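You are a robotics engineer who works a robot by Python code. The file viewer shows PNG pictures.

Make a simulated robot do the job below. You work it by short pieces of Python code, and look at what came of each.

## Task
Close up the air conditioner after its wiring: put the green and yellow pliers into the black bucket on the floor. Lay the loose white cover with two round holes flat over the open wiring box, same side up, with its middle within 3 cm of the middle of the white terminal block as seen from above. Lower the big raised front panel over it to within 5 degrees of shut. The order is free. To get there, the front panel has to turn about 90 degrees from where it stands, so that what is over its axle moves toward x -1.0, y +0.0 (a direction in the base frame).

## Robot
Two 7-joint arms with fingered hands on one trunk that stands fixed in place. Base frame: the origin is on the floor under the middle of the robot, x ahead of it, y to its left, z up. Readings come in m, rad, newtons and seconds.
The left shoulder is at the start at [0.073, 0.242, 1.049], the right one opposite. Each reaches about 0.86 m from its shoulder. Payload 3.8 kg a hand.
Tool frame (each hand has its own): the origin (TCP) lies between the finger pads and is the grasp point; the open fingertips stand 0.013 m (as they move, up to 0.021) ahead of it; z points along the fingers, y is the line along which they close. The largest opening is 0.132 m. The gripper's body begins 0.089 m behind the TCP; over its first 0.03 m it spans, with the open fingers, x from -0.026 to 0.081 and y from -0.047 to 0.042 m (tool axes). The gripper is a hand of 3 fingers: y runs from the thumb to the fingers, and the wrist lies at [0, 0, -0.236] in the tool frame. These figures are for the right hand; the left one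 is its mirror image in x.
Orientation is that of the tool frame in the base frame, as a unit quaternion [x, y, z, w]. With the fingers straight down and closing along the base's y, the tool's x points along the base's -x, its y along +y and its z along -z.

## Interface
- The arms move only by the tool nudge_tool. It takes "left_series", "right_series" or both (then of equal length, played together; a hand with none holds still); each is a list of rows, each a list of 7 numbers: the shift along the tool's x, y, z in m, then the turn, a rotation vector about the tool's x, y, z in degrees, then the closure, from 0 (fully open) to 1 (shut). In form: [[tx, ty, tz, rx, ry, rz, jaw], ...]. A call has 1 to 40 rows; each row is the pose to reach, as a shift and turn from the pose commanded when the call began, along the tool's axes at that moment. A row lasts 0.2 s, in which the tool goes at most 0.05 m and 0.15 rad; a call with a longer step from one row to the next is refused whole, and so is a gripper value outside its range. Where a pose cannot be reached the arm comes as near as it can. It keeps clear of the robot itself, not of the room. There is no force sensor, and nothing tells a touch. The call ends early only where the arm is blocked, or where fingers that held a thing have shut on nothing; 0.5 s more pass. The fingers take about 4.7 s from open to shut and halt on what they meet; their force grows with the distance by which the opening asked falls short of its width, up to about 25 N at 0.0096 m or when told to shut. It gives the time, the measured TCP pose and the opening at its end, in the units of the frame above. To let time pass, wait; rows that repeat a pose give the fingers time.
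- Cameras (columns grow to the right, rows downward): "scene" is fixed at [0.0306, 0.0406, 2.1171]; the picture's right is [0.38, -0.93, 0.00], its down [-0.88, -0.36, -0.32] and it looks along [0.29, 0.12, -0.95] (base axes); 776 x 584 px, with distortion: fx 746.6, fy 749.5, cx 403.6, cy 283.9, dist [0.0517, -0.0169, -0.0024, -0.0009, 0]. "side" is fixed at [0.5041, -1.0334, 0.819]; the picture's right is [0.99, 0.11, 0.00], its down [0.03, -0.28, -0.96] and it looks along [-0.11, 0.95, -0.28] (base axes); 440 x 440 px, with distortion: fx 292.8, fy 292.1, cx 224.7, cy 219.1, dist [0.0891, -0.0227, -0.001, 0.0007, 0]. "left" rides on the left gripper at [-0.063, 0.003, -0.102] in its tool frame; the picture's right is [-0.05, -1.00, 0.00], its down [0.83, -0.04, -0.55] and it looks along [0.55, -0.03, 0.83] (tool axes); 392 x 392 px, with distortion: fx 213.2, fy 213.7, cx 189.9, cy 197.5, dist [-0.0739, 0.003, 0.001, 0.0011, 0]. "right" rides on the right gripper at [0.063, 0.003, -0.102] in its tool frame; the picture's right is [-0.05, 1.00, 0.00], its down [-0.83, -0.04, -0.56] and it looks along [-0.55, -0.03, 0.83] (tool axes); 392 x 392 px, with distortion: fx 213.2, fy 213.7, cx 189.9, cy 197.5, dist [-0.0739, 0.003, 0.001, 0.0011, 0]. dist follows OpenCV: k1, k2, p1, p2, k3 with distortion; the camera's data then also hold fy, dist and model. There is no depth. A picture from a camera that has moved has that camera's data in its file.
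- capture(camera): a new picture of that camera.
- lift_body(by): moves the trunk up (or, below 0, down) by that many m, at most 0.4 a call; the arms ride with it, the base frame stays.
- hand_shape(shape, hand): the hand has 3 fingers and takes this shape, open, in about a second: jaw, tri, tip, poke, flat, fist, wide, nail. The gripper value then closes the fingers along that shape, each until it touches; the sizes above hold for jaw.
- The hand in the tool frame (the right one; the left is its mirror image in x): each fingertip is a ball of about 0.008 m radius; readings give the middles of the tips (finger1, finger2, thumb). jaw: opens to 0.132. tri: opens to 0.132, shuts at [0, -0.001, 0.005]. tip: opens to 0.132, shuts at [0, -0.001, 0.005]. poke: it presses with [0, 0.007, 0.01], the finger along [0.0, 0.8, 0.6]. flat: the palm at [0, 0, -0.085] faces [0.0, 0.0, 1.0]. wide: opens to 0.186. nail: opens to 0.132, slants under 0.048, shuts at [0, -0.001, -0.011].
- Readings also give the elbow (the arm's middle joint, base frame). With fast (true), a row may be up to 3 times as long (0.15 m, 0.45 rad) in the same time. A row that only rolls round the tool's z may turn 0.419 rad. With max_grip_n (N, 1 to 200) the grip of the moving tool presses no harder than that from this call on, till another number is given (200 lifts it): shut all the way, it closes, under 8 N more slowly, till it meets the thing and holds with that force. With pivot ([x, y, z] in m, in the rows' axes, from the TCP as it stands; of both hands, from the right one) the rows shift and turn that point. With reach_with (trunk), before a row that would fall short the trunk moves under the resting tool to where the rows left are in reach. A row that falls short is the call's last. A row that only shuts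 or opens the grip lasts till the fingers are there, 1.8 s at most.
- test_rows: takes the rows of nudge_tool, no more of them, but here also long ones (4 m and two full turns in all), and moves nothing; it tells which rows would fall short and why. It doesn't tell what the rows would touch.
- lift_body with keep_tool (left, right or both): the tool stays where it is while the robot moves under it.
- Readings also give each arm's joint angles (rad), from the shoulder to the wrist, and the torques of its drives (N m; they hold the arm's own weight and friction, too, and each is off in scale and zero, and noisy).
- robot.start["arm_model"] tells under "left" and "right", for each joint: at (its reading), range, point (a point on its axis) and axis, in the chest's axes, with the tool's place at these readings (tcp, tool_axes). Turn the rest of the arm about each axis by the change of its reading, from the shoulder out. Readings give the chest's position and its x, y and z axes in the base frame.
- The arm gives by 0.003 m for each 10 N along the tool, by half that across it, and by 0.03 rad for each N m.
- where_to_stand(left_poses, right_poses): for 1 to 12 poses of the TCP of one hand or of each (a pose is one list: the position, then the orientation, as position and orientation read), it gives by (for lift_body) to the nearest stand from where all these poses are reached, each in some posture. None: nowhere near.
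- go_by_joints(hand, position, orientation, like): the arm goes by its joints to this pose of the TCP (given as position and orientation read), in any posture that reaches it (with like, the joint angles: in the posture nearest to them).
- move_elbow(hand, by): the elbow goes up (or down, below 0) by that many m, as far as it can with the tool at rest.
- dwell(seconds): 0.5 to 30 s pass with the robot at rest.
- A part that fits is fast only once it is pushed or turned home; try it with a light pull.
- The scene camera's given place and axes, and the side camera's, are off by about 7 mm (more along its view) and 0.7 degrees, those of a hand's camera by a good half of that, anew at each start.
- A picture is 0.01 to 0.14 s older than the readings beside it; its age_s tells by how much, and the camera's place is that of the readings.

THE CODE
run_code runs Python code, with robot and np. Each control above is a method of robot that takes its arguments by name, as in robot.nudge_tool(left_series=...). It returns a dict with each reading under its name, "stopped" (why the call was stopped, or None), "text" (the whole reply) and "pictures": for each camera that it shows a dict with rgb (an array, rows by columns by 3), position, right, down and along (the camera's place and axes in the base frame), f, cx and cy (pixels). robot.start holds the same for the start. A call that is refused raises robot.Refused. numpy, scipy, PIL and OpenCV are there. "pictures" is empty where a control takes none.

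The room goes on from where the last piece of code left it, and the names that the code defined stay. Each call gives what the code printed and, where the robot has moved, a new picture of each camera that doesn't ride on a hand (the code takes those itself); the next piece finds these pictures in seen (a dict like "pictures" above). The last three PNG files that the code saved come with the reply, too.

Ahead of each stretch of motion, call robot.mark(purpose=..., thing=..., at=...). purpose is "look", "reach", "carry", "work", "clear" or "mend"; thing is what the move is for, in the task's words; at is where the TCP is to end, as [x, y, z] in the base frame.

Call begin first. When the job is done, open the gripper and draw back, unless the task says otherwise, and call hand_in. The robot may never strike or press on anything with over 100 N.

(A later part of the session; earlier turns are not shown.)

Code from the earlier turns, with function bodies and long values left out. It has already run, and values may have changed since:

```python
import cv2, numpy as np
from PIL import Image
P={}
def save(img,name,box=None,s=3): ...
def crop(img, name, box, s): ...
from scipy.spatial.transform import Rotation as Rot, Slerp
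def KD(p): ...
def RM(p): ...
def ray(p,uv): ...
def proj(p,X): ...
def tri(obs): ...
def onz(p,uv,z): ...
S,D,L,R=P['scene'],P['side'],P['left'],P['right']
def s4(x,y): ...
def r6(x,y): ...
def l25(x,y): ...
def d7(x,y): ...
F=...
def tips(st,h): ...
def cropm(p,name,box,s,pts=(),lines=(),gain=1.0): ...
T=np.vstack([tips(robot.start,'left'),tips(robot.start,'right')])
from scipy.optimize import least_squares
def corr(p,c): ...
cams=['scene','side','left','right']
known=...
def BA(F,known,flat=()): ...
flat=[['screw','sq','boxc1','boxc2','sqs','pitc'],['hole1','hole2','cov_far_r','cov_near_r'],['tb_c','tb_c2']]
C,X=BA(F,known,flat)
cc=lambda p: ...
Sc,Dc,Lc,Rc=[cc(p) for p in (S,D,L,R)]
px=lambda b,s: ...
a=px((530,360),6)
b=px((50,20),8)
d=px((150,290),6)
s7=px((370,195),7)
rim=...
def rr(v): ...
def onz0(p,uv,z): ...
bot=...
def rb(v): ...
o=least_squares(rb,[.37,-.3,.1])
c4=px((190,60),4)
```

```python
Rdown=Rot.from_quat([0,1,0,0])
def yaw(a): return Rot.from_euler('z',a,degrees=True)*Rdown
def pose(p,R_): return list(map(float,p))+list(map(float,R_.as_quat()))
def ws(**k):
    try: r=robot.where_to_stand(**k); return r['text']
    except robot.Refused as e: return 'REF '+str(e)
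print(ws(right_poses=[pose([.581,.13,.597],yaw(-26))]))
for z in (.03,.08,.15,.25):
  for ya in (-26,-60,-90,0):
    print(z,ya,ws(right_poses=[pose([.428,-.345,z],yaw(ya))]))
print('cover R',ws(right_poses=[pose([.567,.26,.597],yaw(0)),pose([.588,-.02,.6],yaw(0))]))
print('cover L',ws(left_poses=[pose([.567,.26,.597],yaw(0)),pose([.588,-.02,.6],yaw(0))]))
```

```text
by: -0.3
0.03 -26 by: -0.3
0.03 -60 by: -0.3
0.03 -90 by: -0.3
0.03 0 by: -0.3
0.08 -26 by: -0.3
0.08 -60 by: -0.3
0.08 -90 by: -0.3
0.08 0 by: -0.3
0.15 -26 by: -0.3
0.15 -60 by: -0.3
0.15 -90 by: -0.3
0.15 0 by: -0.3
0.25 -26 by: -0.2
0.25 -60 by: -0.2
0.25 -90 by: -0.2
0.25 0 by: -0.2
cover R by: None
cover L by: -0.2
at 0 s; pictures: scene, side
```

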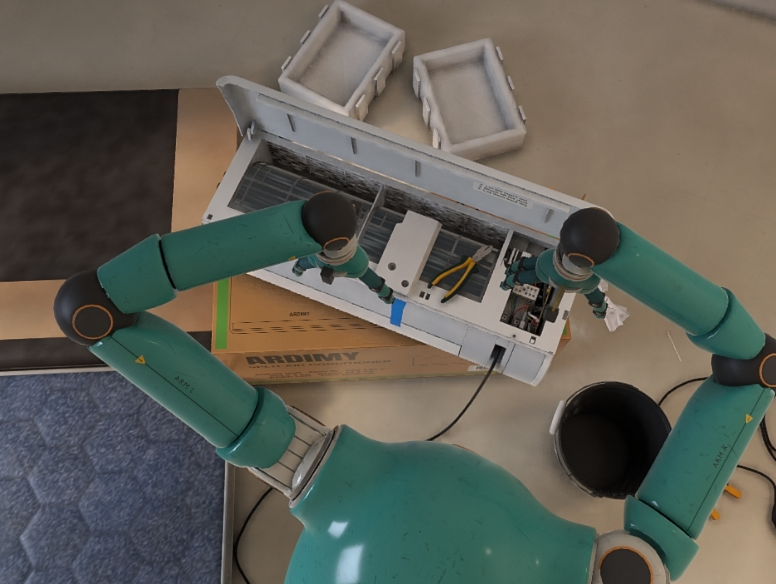

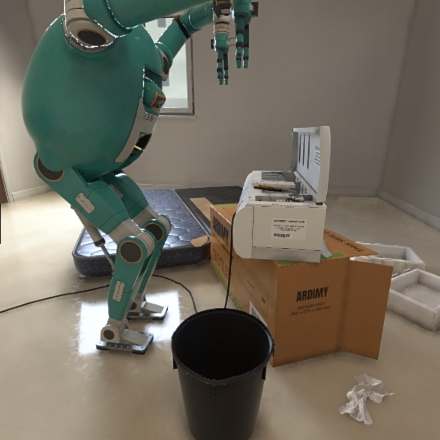

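```python
AM=robot.start['arm_model']
def fk(h,q,st):
    m=AM[h]; Rr=np.eye(3); t=np.zeros(3); pts=[]
    for i in range(7):
        p=np.array(m['point'][i]); pts.append(Rr@p+t)
        Ri=Rot.from_rotvec(np.array(m['axis'][i])*(q[i]-m['at'][i])).as_matrix()
        t=t+Rr@(p-Ri@p); Rr=Rr@Ri
    A=np.array(st['chest axes']).T; c=np.array(st['chest position'])
    return c+A@(Rr@np.array(m['tcp'])+t), Rot.from_matrix(A@Rr@np.array(m['tool_axes']).T), [c+A@p for p in pts]
st=robot.start
for h in ('left','right'):
    p,r,pts=fk(h,st[h+'_joint angles'],st); print(p,r.as_quat(),np.round(pts,3))
cmd={h:(np.array(st[h+'_position']),Rot.from_quat(st[h+'_orientation'])) for h in ('left','right')}
grip={'left':0.,'right':0.}
def cur(h): return np.array(st[h+'_position']),Rot.from_quat(st[h+'_orientation'])
def torows(h,poses,base=None):
    p0,R0=base or cur(h)
    return [list(map(float,np.r_[R0.inv().apply(p-p0),(R0.inv()*R_).as_rotvec(degrees=True),g])) for p,R_,g in poses]
def path(h,wps,v=0.035,w=0.12,smooth=True):
    p0,R0=cur(h); g0=grip[h]; Ps=[p0];Rs=[R0];Gs=[g0];ts=[0]
    for wp in wps:
        p,R_,g=wp[:3]; vv=wp[3] if len(wp)>3 else v
        p=np.array(p,float)
        ts.append(ts[-1]+max(np.linalg.norm(p-Ps[-1])/vv,(Rs[-1].inv()*R_).magnitude()/w,0.5)); Ps.append(p);Rs.append(R_);Gs.append(g)
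    n=int(np.ceil(ts[-1])); tt=np.linspace(0,ts[-1],n+1); Ps=np.array(Ps)
    pp=np.array([np.interp(tt,ts,Ps[:,i]) for i in range(3)]).T
    if smooth and n>2: pp[1:-1]=.25*pp[:-2]+.5*pp[1:-1]+.25*pp[2:]
    sl=Slerp(ts,Rot.concatenate(Rs)); gg=np.interp(tt,ts,Gs)
    return [(pp[i],sl(min(tt[i],ts[-1])),gg[i]) for i in range(1,n+1)]
def test(**k):
    try: return robot.test_rows(**{h+'_series':torows(h,v) for h,v in k.items()})['text']
    except robot.Refused as e: return 'REF '+str(e)
def upd(r,show=True):
    global st; st=r
    if show: print(r['text'])
    return r
def go(left=None,right=None,show=True,**kw):
    k={}
    if left and right:
        n=max(len(left),len(right)); left=left+[left[-1]]*(n-len(left)); right=right+[right[-1]]*(n-len(right))
    for h,v in (('left',left),('right',right)):
        if v: k[h+'_series']=torows(h,v); 
    r=robot.nudge_tool(**k,**kw)
    for h,v in (('left',left),('right',right)):
        if v: grip[h]=v[-1][2]
    return upd(r,show)
for p in ([.52,.07,.85],[.52,.07,.78],[.54,.10,.75],[.56,.12,.72],[.5,.05,.72]):
    print(p,test(right=path('right',[(p,yaw(-26),.4)])))
```

```text
[0.3395307  0.2782169  1.01034272] [-4.26001948e-04  9.99999821e-01 -3.94238513e-04 -1.42048262e-04] [[0.061 0.174 1.051]
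 [0.072 0.242 1.048]
 [0.082 0.321 1.104]
 [0.131 0.493 1.245]
 [0.21  0.433 1.259]
 [0.34  0.278 1.247]
 [0.34  0.278 1.192]]
[ 0.4369738  -0.03229613  1.01572967] [-1.06071195e-04  9.99999604e-01 -7.94330332e-04 -3.86998816e-04] [[ 0.061 -0.174  1.051]
 [ 0.09  -0.234  1.068]
 [ 0.182 -0.261  1.08 ]
 [ 0.403 -0.298  1.12 ]
 [ 0.434 -0.215  1.166]
 [ 0.437 -0.032  1.252]
 [ 0.437 -0.032  1.197]]
[0.52, 0.07, 0.85] every row is in reach
right fingertips at the last pose, as now bent (base frame): [[0.542, 0.143, 0.844], [0.564, 0.133, 0.844], [0.487, 0.004, 0.845]]
[0.52, 0.07, 0.78] every row is in reach
right fingertips at the last pose, as now bent (base frame): [[0.542, 0.143, 0.774], [0.564, 0.133, 0.774], [0.487, 0.004, 0.775]]
[0.54, 0.1, 0.75] every row is in reach
right fingertips at the last pose, as now bent (base frame): [[0.562, 0.173, 0.745], [0.584, 0.163, 0.745], [0.507, 0.034, 0.745]]
[0.56, 0.12, 0.72] every row is in reach
right fingertips at the last pose, as now bent (base frame): [[0.582, 0.194, 0.715], [0.604, 0.183, 0.715], [0.527, 0.054, 0.715]]
[0.5, 0.05, 0.72] every row is in reach
right fingertips at the last pose, as now bent (base frame): [[0.522, 0.124, 0.714], [0.544, 0.113, 0.714], [0.467, -0.016, 0.715]]
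at 0 s; pictures: scene, side
```

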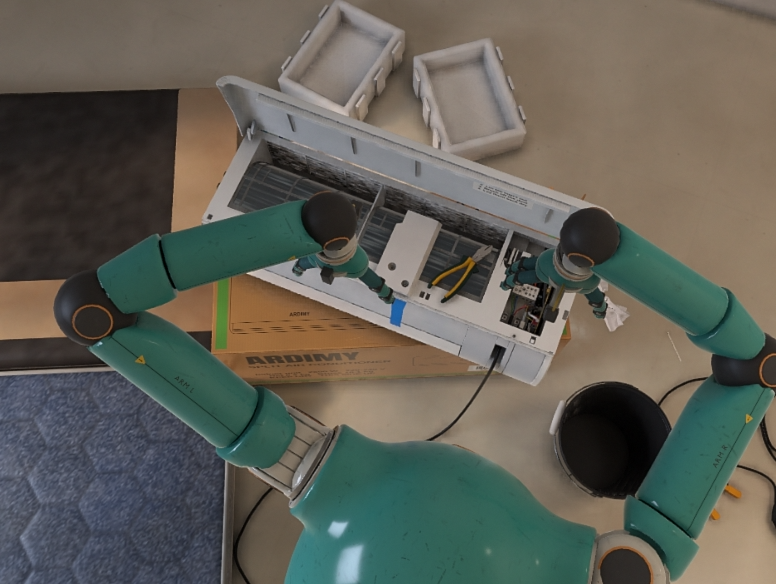

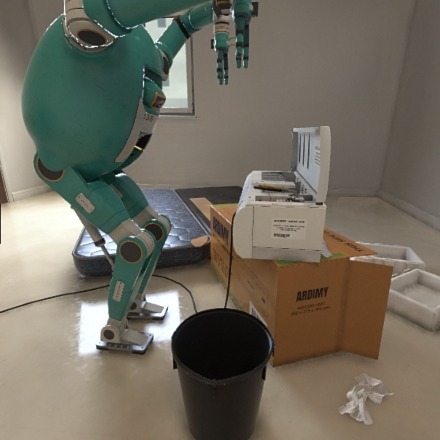

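```python
robot.mark(purpose='reach',thing='green and yellow pliers',at=[.581,.13,.597])
go(right=path('right',[([.53,.085,.75],yaw(-26),.35)],v=.04))
def cap(c):
    p=robot.capture(camera=c)['pictures'][c]; p['cam']=c; return p
R1=cap('right'); cropm(R1,'a.png',(0,0,392,392),3)
```

```text
time: 2.1
left_position: [0.3402, 0.2775, 1.0107]
left_orientation: [0.0, 1.0, 0.0, 0.001]
left_opening: 0.132
left_shape: jaw
left_fingertips: [[-0.0117, 0.0739, 0.0049], [0.0118, 0.0733, 0.0057], [-0.0007, -0.0754, 0.0036]]
left_joint angles: [0.543, 2.225, 0.391, 2.199, -0.836, 1.508, -0.698]
left_joint torques: [5.17, 7.04, 4.44, -3.16, 0.03, 0.12, 0.03]
left_elbow: [0.1324, 0.4913, 1.2487]
right_position: [0.5286, 0.0845, 0.7504]
right_orientation: [0.225, 0.974, 0.0, 0.001]
right_opening: 0.0885
right_shape: jaw
right_fingertips: [[0.0118, 0.0514, 0.0052], [-0.0124, 0.0518, 0.0045], [0.0002, -0.054, 0.0045]]
right_joint angles: [1.923, 0.344, -1.353, 1.18, 1.463, -1.468, 0.134]
right_joint torques: [17.37, 5.01, 6.3, 0.71, -0.06, 0.13, -0.03]
right_elbow: [0.4098, -0.1847, 1.0202]
right joints allow a turn about the tool's z of: [2.793, -3.142]
trunk travel left (down, up): [-0.362, 0.12]
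chest position: [0.045, -0.0008, 1.0617]
chest axes: [[0.8831, 0.0, -0.4692], [0.0, 1.0, 0.0001], [0.4692, -0.0001, 0.8831]]
at 2 s; pictures: scene, side, a.png
```

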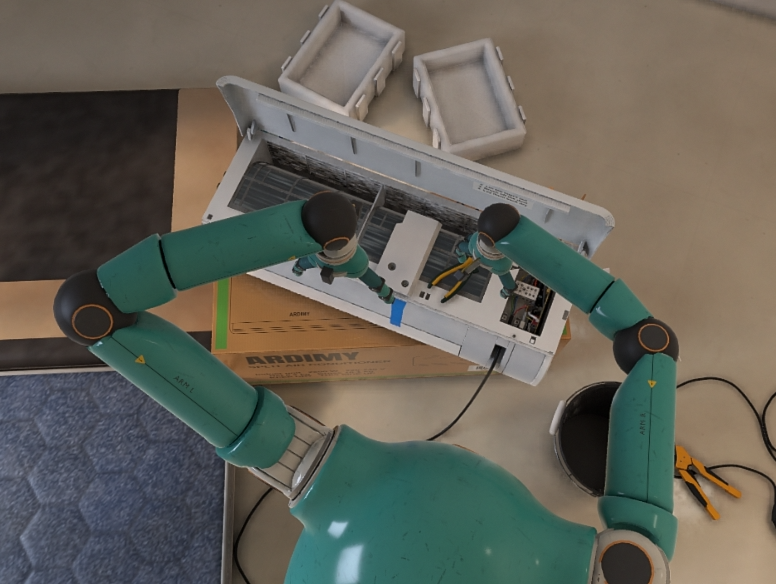

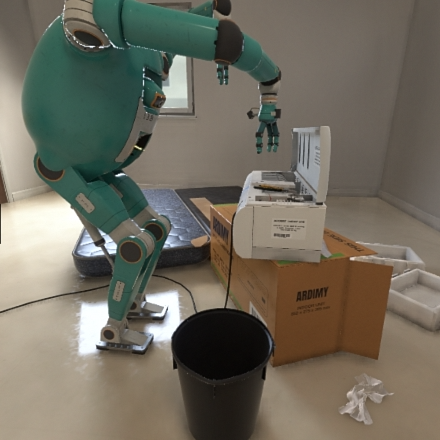

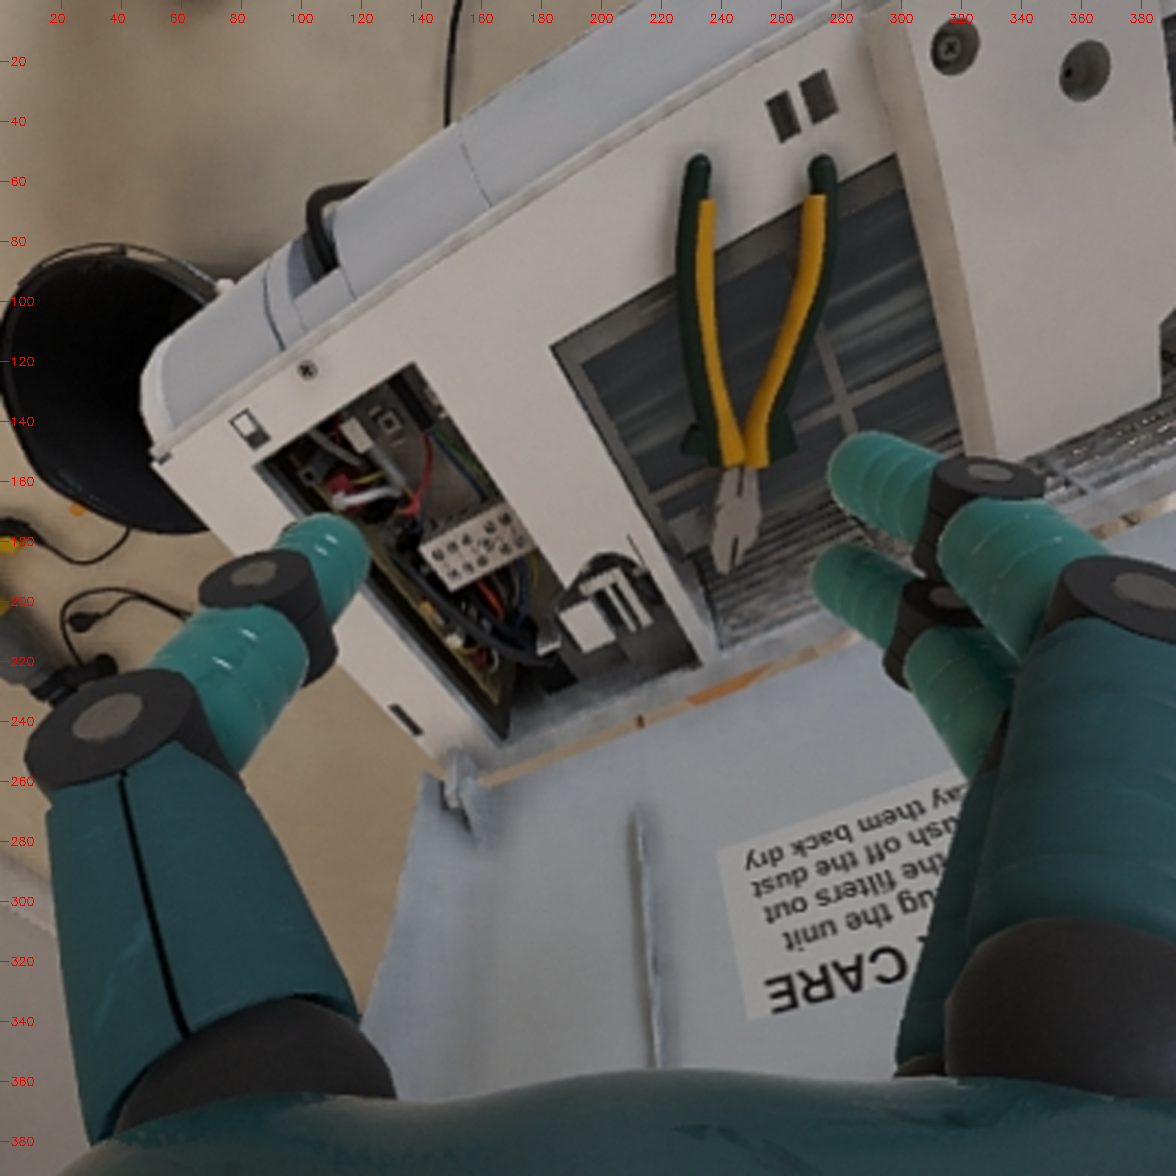

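```python
S1=seen['scene'];S1['cam']='scene';D1=seen['side'];D1['cam']='side'; T1=tips(st,'right')
cropm(R1,'a.png',(210,0,392,200),6,gain=1.4)
cropm(R1,'b.png',(70,110,250,290),6,gain=1.4)
cropm(cc(D1),'c.png',(240,115,335,215),11,T1)
```

```text
at 2 s; pictures: a.png, b.png, c.png
```

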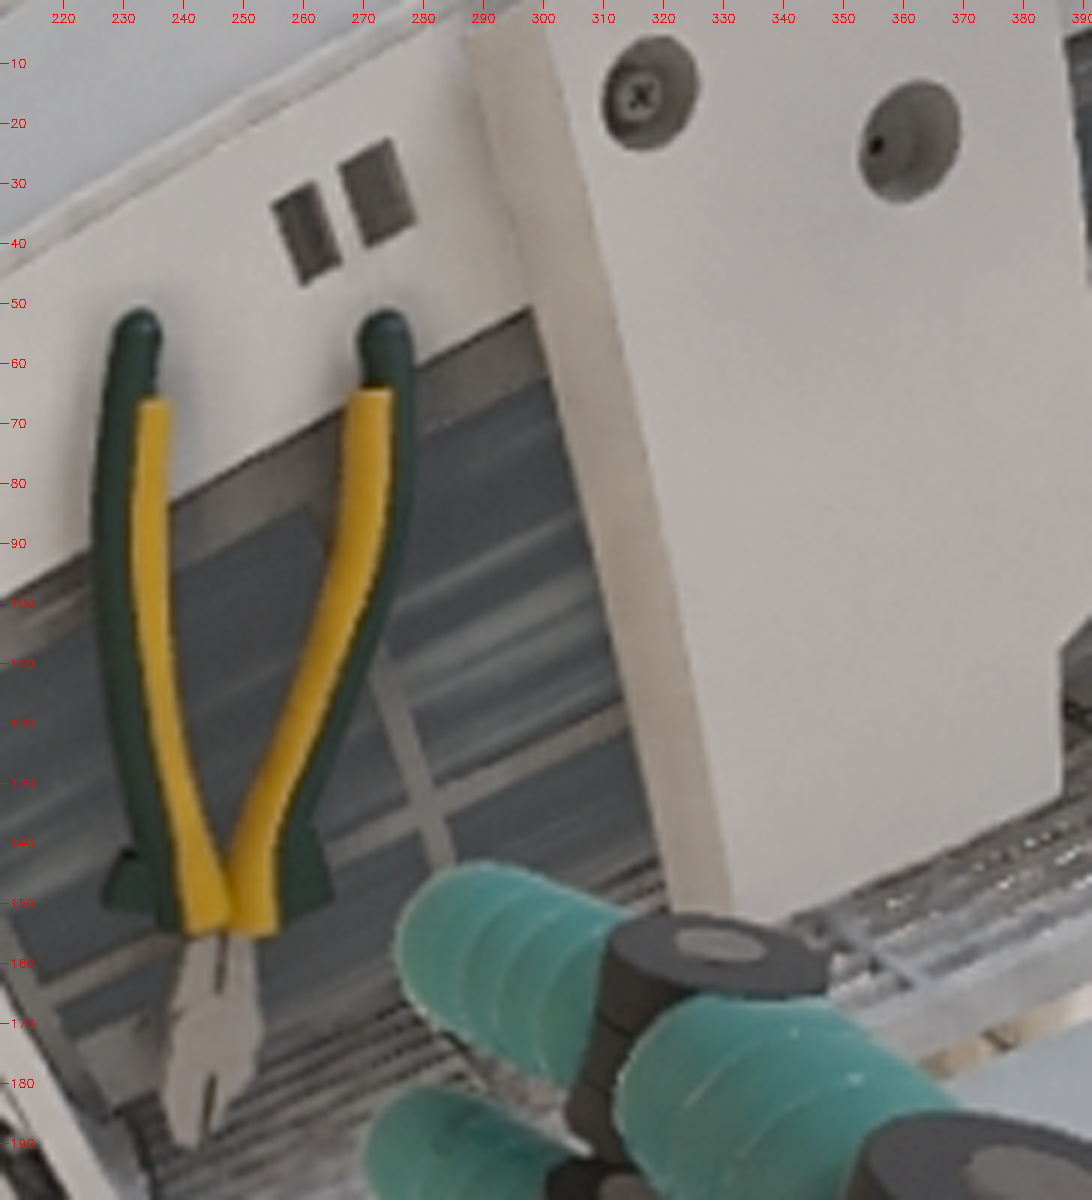

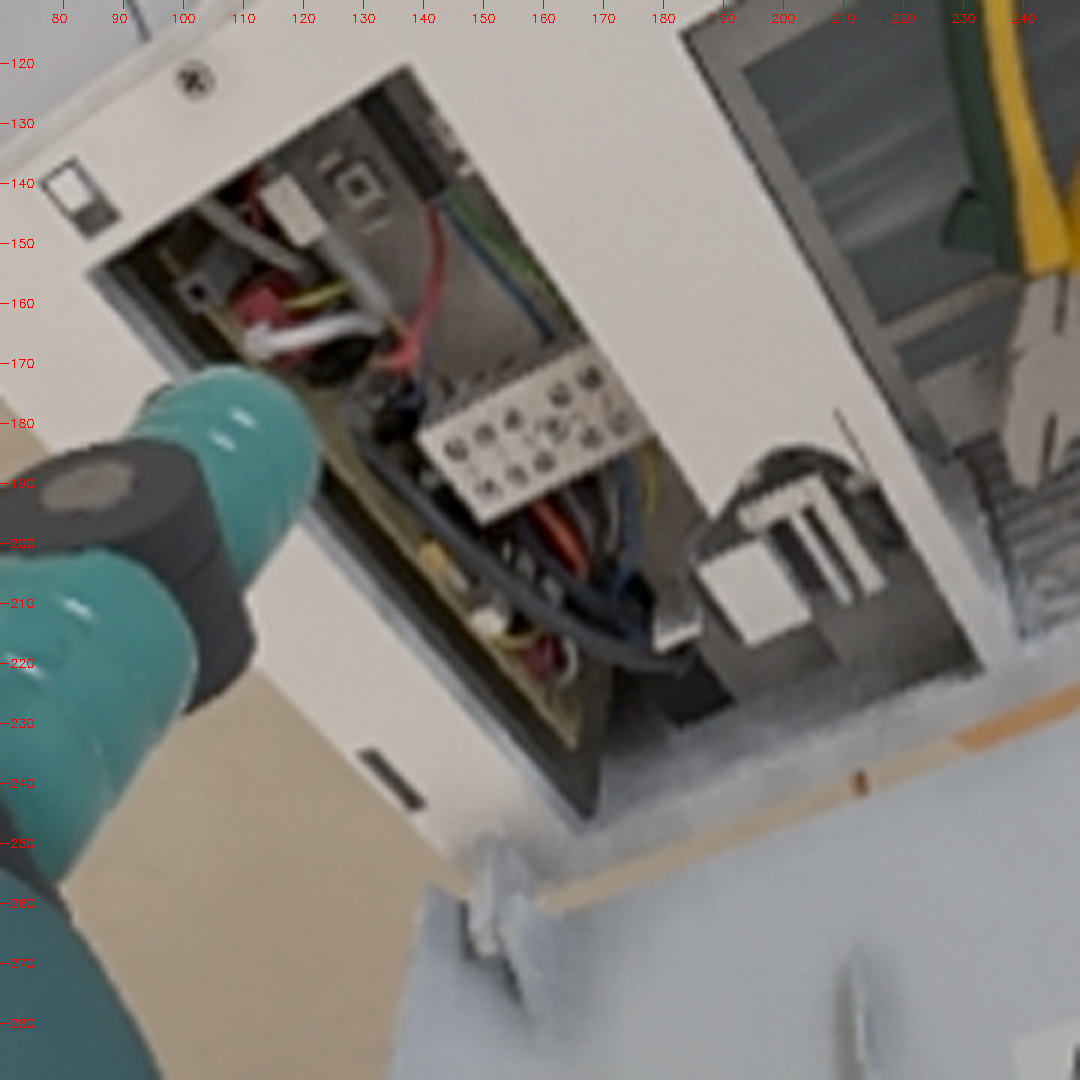

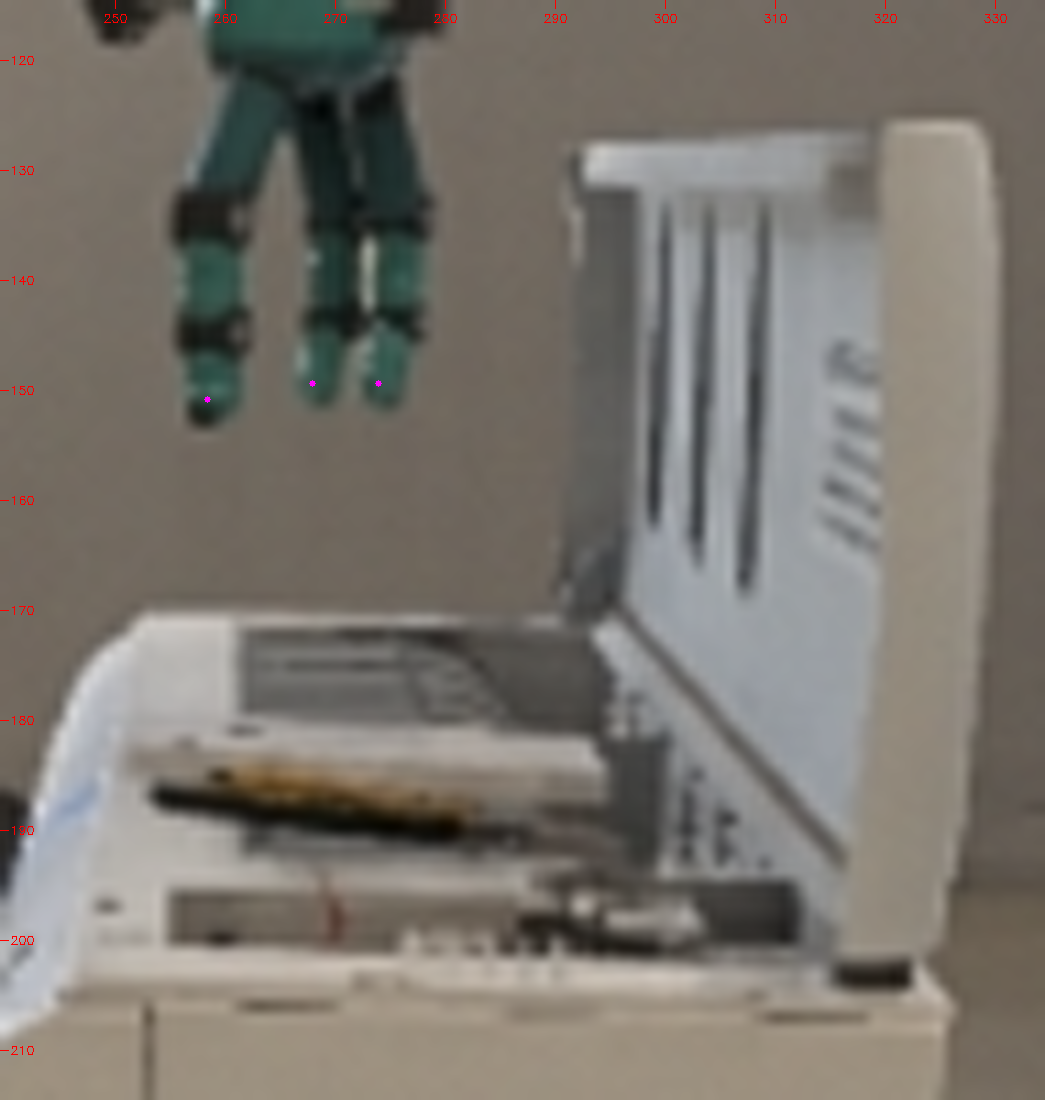

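```python
A6=px((210,0),6);B6=px((70,110),6);d11=px((240,115),11)
F['hole1'].append((R1,A6(650,93)));F['hole2'].append((R1,A6(910,141)))
F['screw'].append((R1,B6(193,80)));F['sq'].append((R1,B6(81,200)))
F['boxc1'].append((R1,B6(410,65)));F['boxc2'].append((R1,B6(86,272)))
F['h1end'].append((R1,A6(138,332)));F['h2end'].append((R1,A6(385,333)))
F['tip'].append((R1,A6(190,1143)));F['sqs'].append((R1,A6(342,213)));F['pitc'].append((R1,B6(680,33)))
F['tb_c'].append((R1,B6(416,437)))
F['tb4']=[(R,r6(269,519)),(R1,B6(482,524)),(S,s4(798,553))]
F['b6']=[(R,r6(207,716)),(R1,B6(583,832))]
F['b5']=[(R,r6(476,708)),(R1,B6(985,672)),(S,s4(695,323))]
F['wh']=[(R,r6(382,619)),(R1,B6(754,591))]
F['neck']=[(R,r6(629,518)),(R1,A6(230,932)),(S,s7(718,455))]
F['y1']=[(R,r6(711,281)),(R1,A6(153,400)),(S,s7(530,714))]
F['y2']=[(R,r6(789,319)),(R1,A6(369,390)),(S,s7(445,626))]
F['cross']=[(S,s7(572,412)),(R1,A6(428,812)),(R,r6(725,508))]
F['notch']=[(S,s7(230,192)),(R1,A6(1060,650))]
F['cov_far_l']=[(S,s7(270,104)),(R1,A6(1061,795)),(R,r6(978,617))]
F['cov_low_pit']=[(S,s7(342,592)),(R1,A6(531,307)),(R,r6(860,315))]
F['cov_low_far']=[(S,s7(505,207)),(R,r6(800,612)),(D,d11(606,800))]
F['hinge']=[(R,r6(160,745)),(R1,B6(490,935))]
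known+= [(D1,T1[0],d11(319,385),.5),(D1,T1[1],d11(385,386),.5),(D1,T1[2],d11(211,403),.5)]
flat=[['screw','sq','boxc1','boxc2','sqs','pitc'],['tb_c','tb_c2','tb4']]
C,X=BA(F,known,flat)
for k in C: print(k,C[k].round(4))
for k in X: print(k,X[k])
Sc,Dc,Lc,Rc,R1c=[cc(p) for p in (S,D,L,R,R1)]
for n,u in dict(flR=(102,908),flL=(334,900),wR=(133,845),wL=(312,820),r2=(118,750),l2=(348,735),r3=(95,580),l3=(405,560)).items(): print(n,onz(R1c,A6(*u),.593))
```

```text
cost 18.44841547008612
scene [ 0.0001 -0.     -0.001  -0.0018 -0.006   0.0001]
side [ 0.0033  0.0009  0.0014 -0.0074  0.0024 -0.0065]
left [-0.0006  0.0035  0.0057 -0.0055 -0.0025  0.0028]
right [-0.0064  0.0032 -0.0018  0.0002  0.0039  0.0013]
hole1 [0.4972 0.2388 0.6008]
hole2 [0.5231 0.2807 0.5987]
screw [ 0.4798 -0.0166  0.5909]
sq [ 0.4868 -0.0554  0.5905]
boxc1 [0.4993 0.0227 0.59  ]
boxc2 [ 0.5002 -0.0667  0.5905]
h1end [0.4918 0.1504 0.5972]
h2end [0.512  0.1891 0.5957]
tip [0.6472 0.0969 0.6007]
cov_far_r [0.6581 0.2254 0.5996]
cov_near_r [0.4749 0.2246 0.602 ]
tb_c [ 0.574  -0.0315  0.5815]
tb_c2 [0.5735 0.018  0.5815]
sqs [0.4921 0.1907 0.59  ]
pitc [0.5217 0.0741 0.5904]
tb4 [ 0.6033 -0.0319  0.5815]
b6 [ 0.705  -0.0659  0.5882]
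b5 [0.7025 0.0642 0.5927]
wh [0.6563 0.019  0.5815]
neck [0.6006 0.1236 0.6041]
y1 [0.5026 0.148  0.5998]
y2 [0.5184 0.1818 0.6016]
cross [0.6037 0.1721 0.587 ]
notch [0.6262 0.2976 0.5984]
cov_far_l [0.6603 0.2976 0.5964]
cov_low_pit [0.521  0.2164 0.5889]
cov_low_far [0.6599 0.2166 0.587 ]
hinge [ 0.6954 -0.0866  0.6251]
flR [0.5873 0.1017 0.593 ]
flL [0.6098 0.1468 0.593 ]
wR [0.5776 0.1131 0.593 ]
wL [0.5906 0.1484 0.593 ]
r2 [0.5578 0.1183 0.593 ]
l2 [0.5772 0.1607 0.593 ]
r3 [0.5262 0.1274 0.593 ]
l3 [0.5506 0.1813 0.593 ]
at 2 s; pictures: none, as the robot has not moved
```

```python
robot.mark(purpose='reach',thing='green and yellow pliers',at=[.580,.132,.601])
upd(robot.lift_body(by=-0.3,keep_tool='right'))
print(test(right=path('right',[([.580,.132,.66],yaw(-26),.47),([.580,.132,.601],yaw(-26),.47,.02)])))
```

```text
time: 7.3
left_position: [0.3401, 0.2778, 0.7125]
left_orientation: [-0.001, 1.0, -0.001, 0.002]
left_opening: 0.132
left_shape: jaw
left_fingertips: [[-0.0117, 0.0739, 0.0049], [0.0118, 0.0733, 0.0057], [-0.0007, -0.0754, 0.0036]]
left_joint angles: [1.073, 1.918, 0.569, 2.388, -0.777, 1.873, -0.307]
left_joint torques: [3.25, 8.04, 3.68, -2.98, -0.12, 0.01, 0.03]
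left_elbow: [0.2342, 0.5384, 0.8401]
right_position: [0.5283, 0.0836, 0.7517]
right_orientation: [0.225, 0.974, 0.0, 0.002]
right_opening: 0.0852
right_shape: jaw
right_fingertips: [[0.0118, 0.0514, 0.0052], [-0.0124, 0.0518, 0.0045], [0.0005, -0.052, 0.0041]]
right_joint angles: [2.649, 0.49, -1.033, 1.292, 1.747, -1.997, 0.344]
right_joint torques: [15.65, 4.37, 5.4, -0.71, -0.05, 0.14, -0.1]
right_elbow: [0.4684, -0.1786, 0.8585]
trunk travel left (down, up): [-0.062, 0.42]
chest position: [0.1181, -0.0005, 0.7586]
chest axes: [[0.6887, 0.0, -0.725], [0.0, 1.0, 0.0001], [0.725, 0.0, 0.6887]]
every row is in reach
right fingertips at the last pose, as now bent (base frame): [[0.592, 0.184, 0.595], [0.614, 0.174, 0.595], [0.558, 0.086, 0.596]]
at 7 s; pictures: scene, side
```

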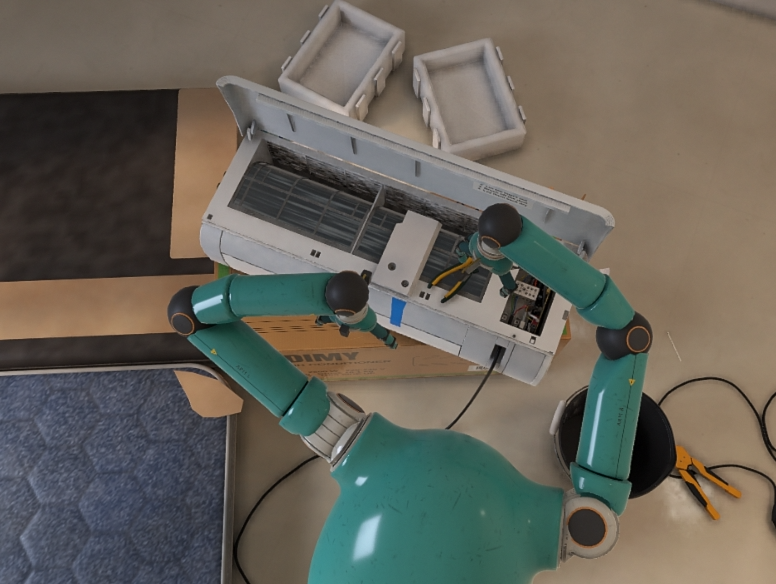

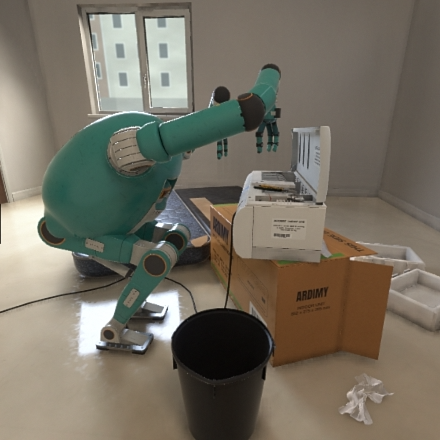

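```python
go(right=path('right',[([.580,.132,.665],yaw(-26),.45),([.580,.132,.63],yaw(-26),.47,.025)]))
R2=cap('right'); D2=cap('side'); T2=tips(st,'right'); print(T2)
Tg=T2.copy(); Tg[:,2]=.595
cropm(cc(R2),'a.png',(0,0,392,392),3,np.vstack([T2,Tg,[X['neck'],X['y1'],X['y2'],X['tip'],X['cross']]]))
cropm(cc(D2),'b.png',(240,140,335,215),11,T2)
```

```text
time: 8.8
left_position: [0.3407, 0.2772, 0.7112]
left_orientation: [-0.001, 1.0, -0.001, 0.001]
left_opening: 0.132
left_shape: jaw
left_fingertips: [[-0.0117, 0.0739, 0.0049], [0.0118, 0.0733, 0.0057], [-0.0007, -0.0754, 0.0036]]
left_joint angles: [1.073, 1.918, 0.569, 2.388, -0.777, 1.873, -0.307]
left_joint torques: [3.71, 8.3, 3.72, -3.19, -0.02, 0.07, 0.02]
left_elbow: [0.2342, 0.5384, 0.8401]
right_position: [0.5829, 0.135, 0.6266]
right_orientation: [0.225, 0.974, 0.0, -0.003]
right_opening: 0.0691
right_shape: jaw
right_fingertips: [[0.0122, 0.0414, 0.0048], [-0.0123, 0.0424, 0.0052], [0.0001, -0.0442, 0.0037]]
right_joint angles: [2.527, 0.335, -1.216, 1.059, 1.613, -1.765, 0.166]
right_joint torques: [17.13, 4.53, 5.7, -0.72, 0.0, 0.1, -0.07]
right_elbow: [0.475, -0.1399, 0.8018]
right joints allow a turn about the tool's z of: [2.793, -3.142]
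trunk travel left (down, up): [-0.062, 0.42]
chest position: [0.1185, -0.0005, 0.7581]
chest axes: [[0.6883, 0.0, -0.7255], [0.0, 1.0, 0.0], [0.7255, 0.0, 0.6883]]
[[0.5900664  0.17756279 0.6218155 ]
 [0.61251989 0.16771625 0.62127088]
 [0.56340226 0.0953272  0.62296036]]
at 9 s; pictures: scene, side, a.png, b.png
```

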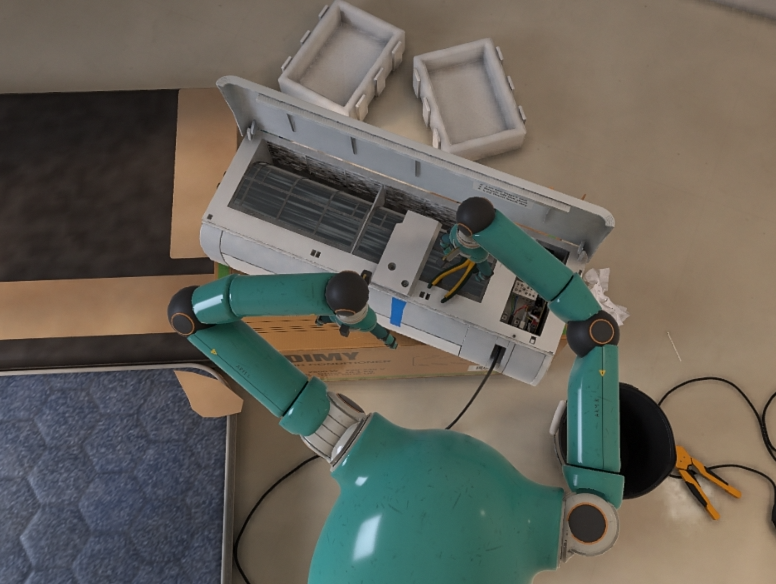

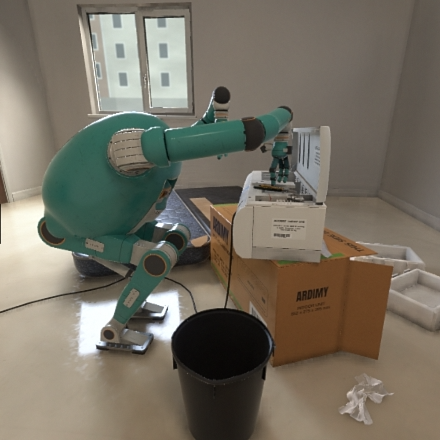

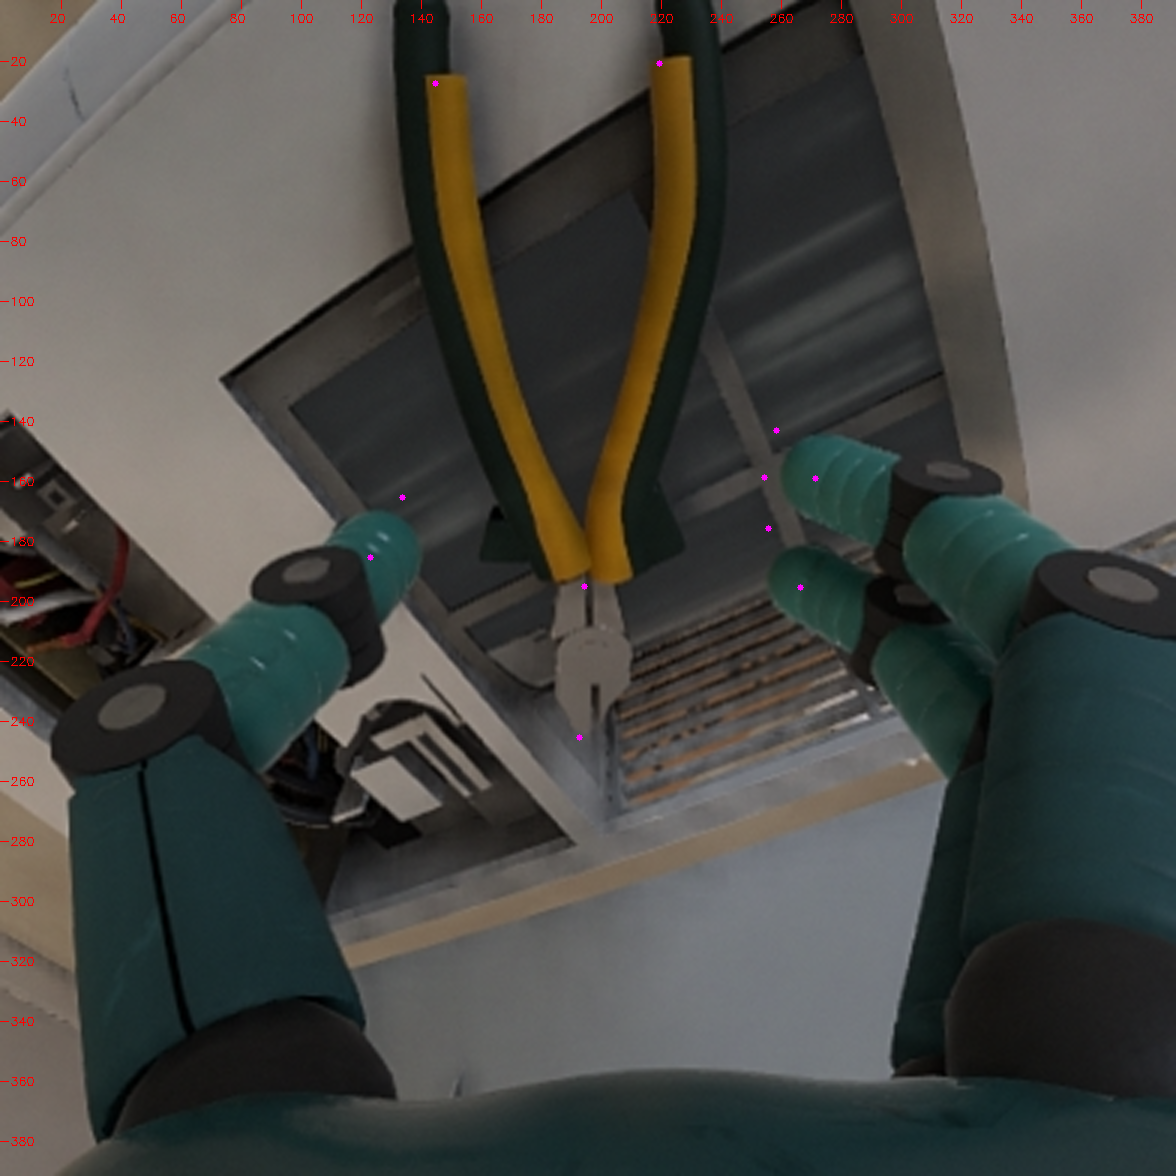

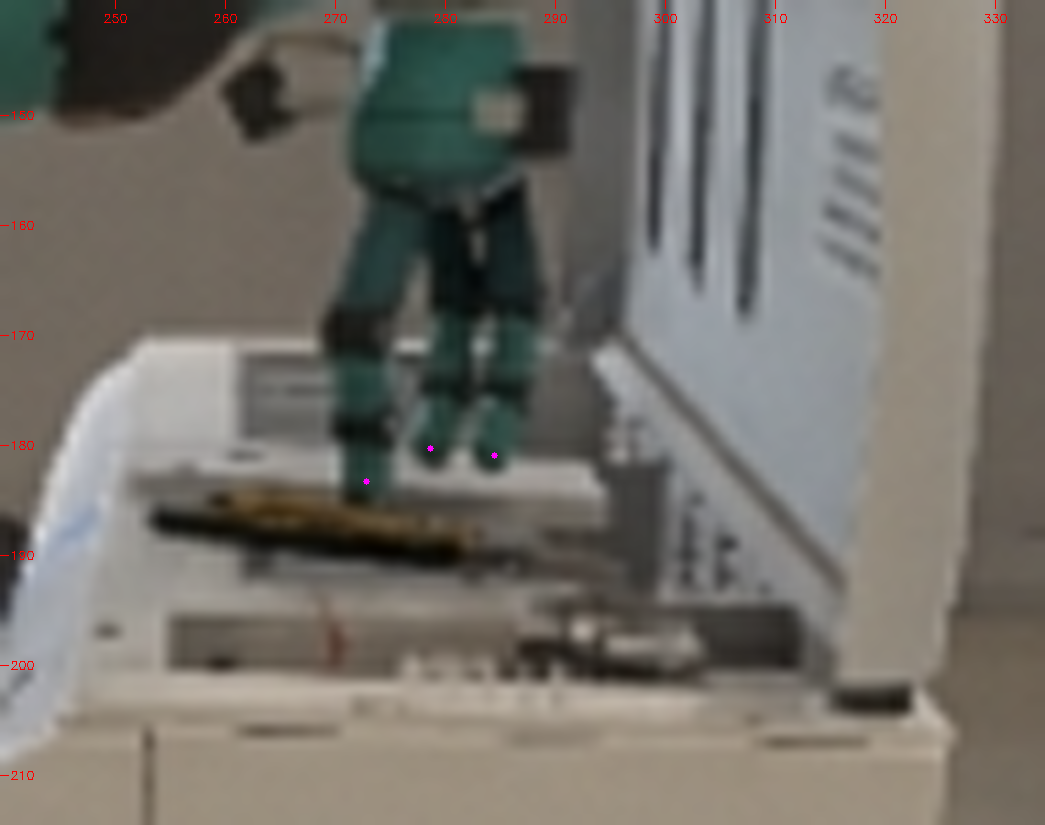

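```python
cmd={'right':(np.array([.5817,.1334,.6283]),yaw(-26)),'left':(np.array([.3402,.2776,.7112]),yaw(0))}
def meas(h): return np.array(st[h+'_position']),Rot.from_quat(st[h+'_orientation'])
def cur(h): return cmd[h]
def brief(r,hs):
    print('t',r['time'],'stopped',r['stopped'])
    for h in hs:
        for k in ('position','orientation','opening','fingertips','joint angles','joint torques','elbow'): print(' ',h,k,r[h+'_'+k])
    for l in r['text'].split('\n'):
        if not l.startswith(('left_','right_','time','chest axes','trunk')): print(' ',l)
def go(left=None,right=None,**kw):
    global st
    k={}
    if left and right:
        n=max(len(left),len(right)); left=left+[left[-1]]*(n-len(left)); right=right+[right[-1]]*(n-len(right))
    for h,v in (('left',left),('right',right)):
        if v: k[h+'_series']=torows(h,v)
    r=robot.nudge_tool(**k,**kw); st=r; hs=[]
    for h,v in (('left',left),('right',right)):
        if v:
            hs.append(h); grip[h]=v[-1][2]; cmd[h]=(np.array(v[-1][0]),v[-1][1]) if not r['stopped'] else meas(h)
    brief(r,hs); return r
g=np.array([.579,.133,.601])
rows=path('right',[(g,yaw(-26),.5,.01)])+[(g,yaw(-26),1.)]
go(right=rows)
R3=cap('right'); cropm(cc(R3),'a.png',(0,0,392,392),2.5)
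```

```text
t 11.8 stopped None
  right position [0.578, 0.1342, 0.6008]
  right orientation [0.225, 0.974, 0.0, -0.003]
  right opening 0.0355
  right fingertips [[0.0122, 0.0294, 0.0046], [-0.0129, 0.0229, 0.005], [-0.0004, -0.0248, 0.0044]]
  right joint angles [2.492, 0.354, -1.253, 1.126, 1.613, -1.717, 0.202]
  right joint torques [17.66, 4.44, 6.03, -0.45, 0.18, 0.14, -0.09]
  right elbow [0.4766, -0.1453, 0.7912]
  right joints allow a turn about the tool's z of: [2.793, -3.142]
  chest position: [0.1196, 0.0001, 0.759]
at 12 s; pictures: scene, side, a.png
```

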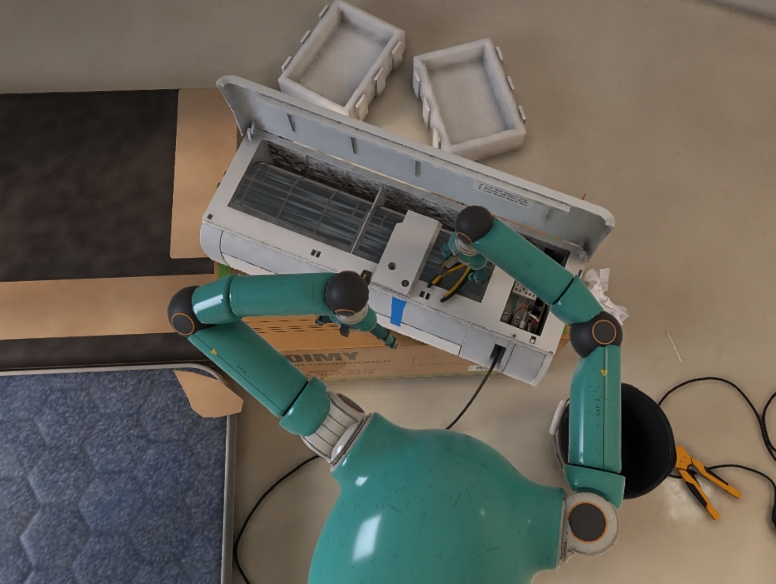

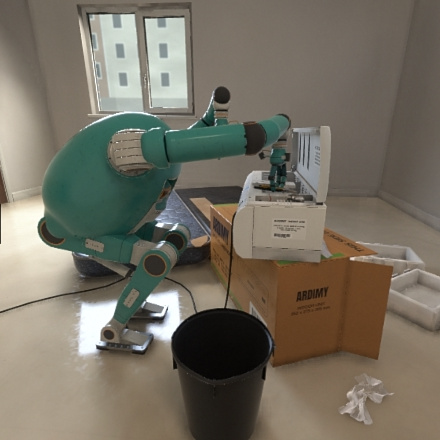

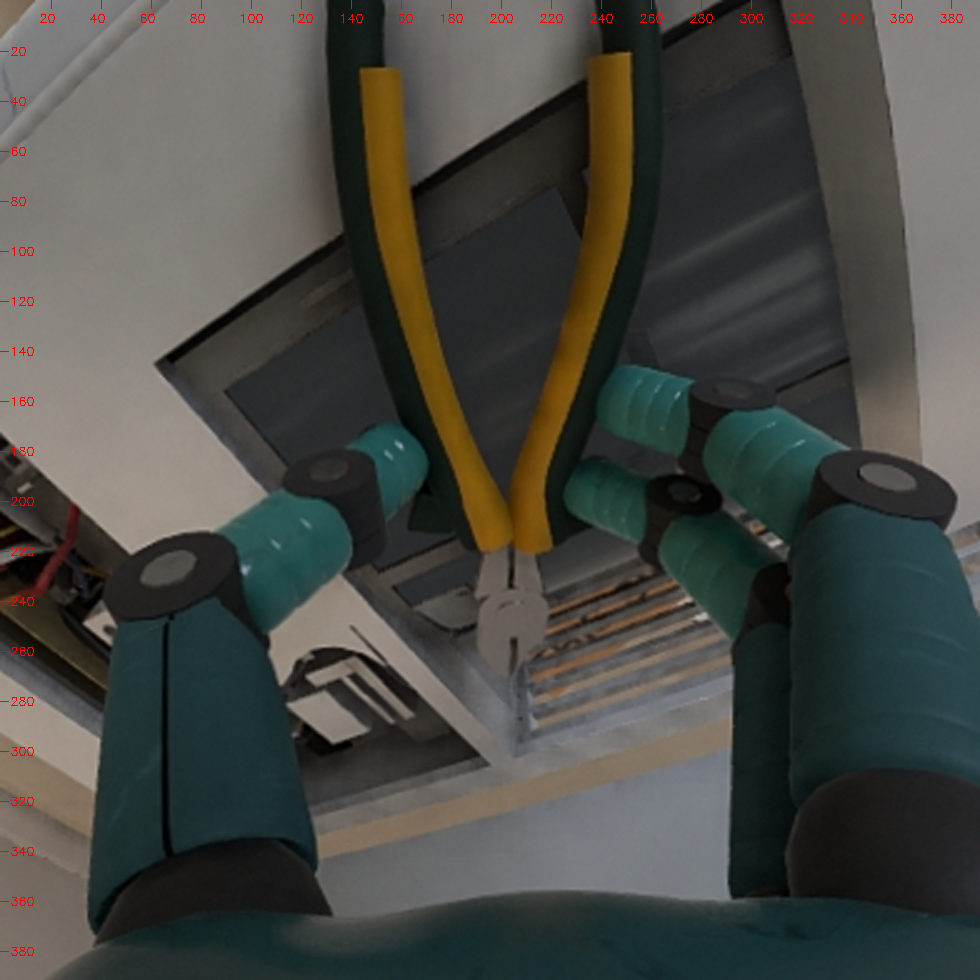

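```python
robot.mark(purpose='carry',thing='green and yellow pliers',at=[.434,-.349,.025])
go(right=path('right',[([.578,.133,.625],yaw(-26),1,.012),([.565,.11,.675],yaw(-26),1,.025)]))
R4=cap('right'); cropm(cc(R4),'a.png',(0,0,392,392),2.5)
for ya in (-26,-50):
    rows=path('right',[([.48,-.2,.68],yaw(ya),1),([.434,-.348,.58],yaw(ya),1),([.434,-.348,.025],yaw(ya),1)],v=.04)
    print(len(rows),test(right=rows))
```

```text
t 12.7 stopped stopped in row 3 (right hand): the held thing left the tool; the commanded pose is now the measured one
  right position [0.5746, 0.1288, 0.6293]
  right orientation [0.225, 0.974, 0.0, -0.003]
  right opening 0.011
  right fingertips [[0.0121, 0.0139, 0.0039], [-0.0129, 0.0097, 0.0042], [-0.0002, -0.0102, 0.0016]]
  right joint angles [2.529, 0.368, -1.222, 1.124, 1.634, -1.763, 0.202]
  right joint torques [17.85, 5.71, 6.15, -0.72, 0.13, -0.07, -0.13]
  right elbow [0.4755, -0.1473, 0.8074]
  right joints allow a turn about the tool's z of: [2.793, -3.142]
  chest position: [0.1197, 0.0001, 0.759]
  stopped in row 3 (right hand): the held thing left the tool; the commanded pose is now the measured one
28 every row is in reach
right fingertips at the last pose, as now bent (base frame): [[0.43, -0.33, 0.02], [0.451, -0.343, 0.02], [0.431, -0.356, 0.021]]
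28 every row is in reach
right fingertips at the last pose, as now bent (base frame): [[0.438, -0.33, 0.02], [0.451, -0.35, 0.02], [0.428, -0.354, 0.021]]
at 13 s; pictures: scene, side, a.png
```

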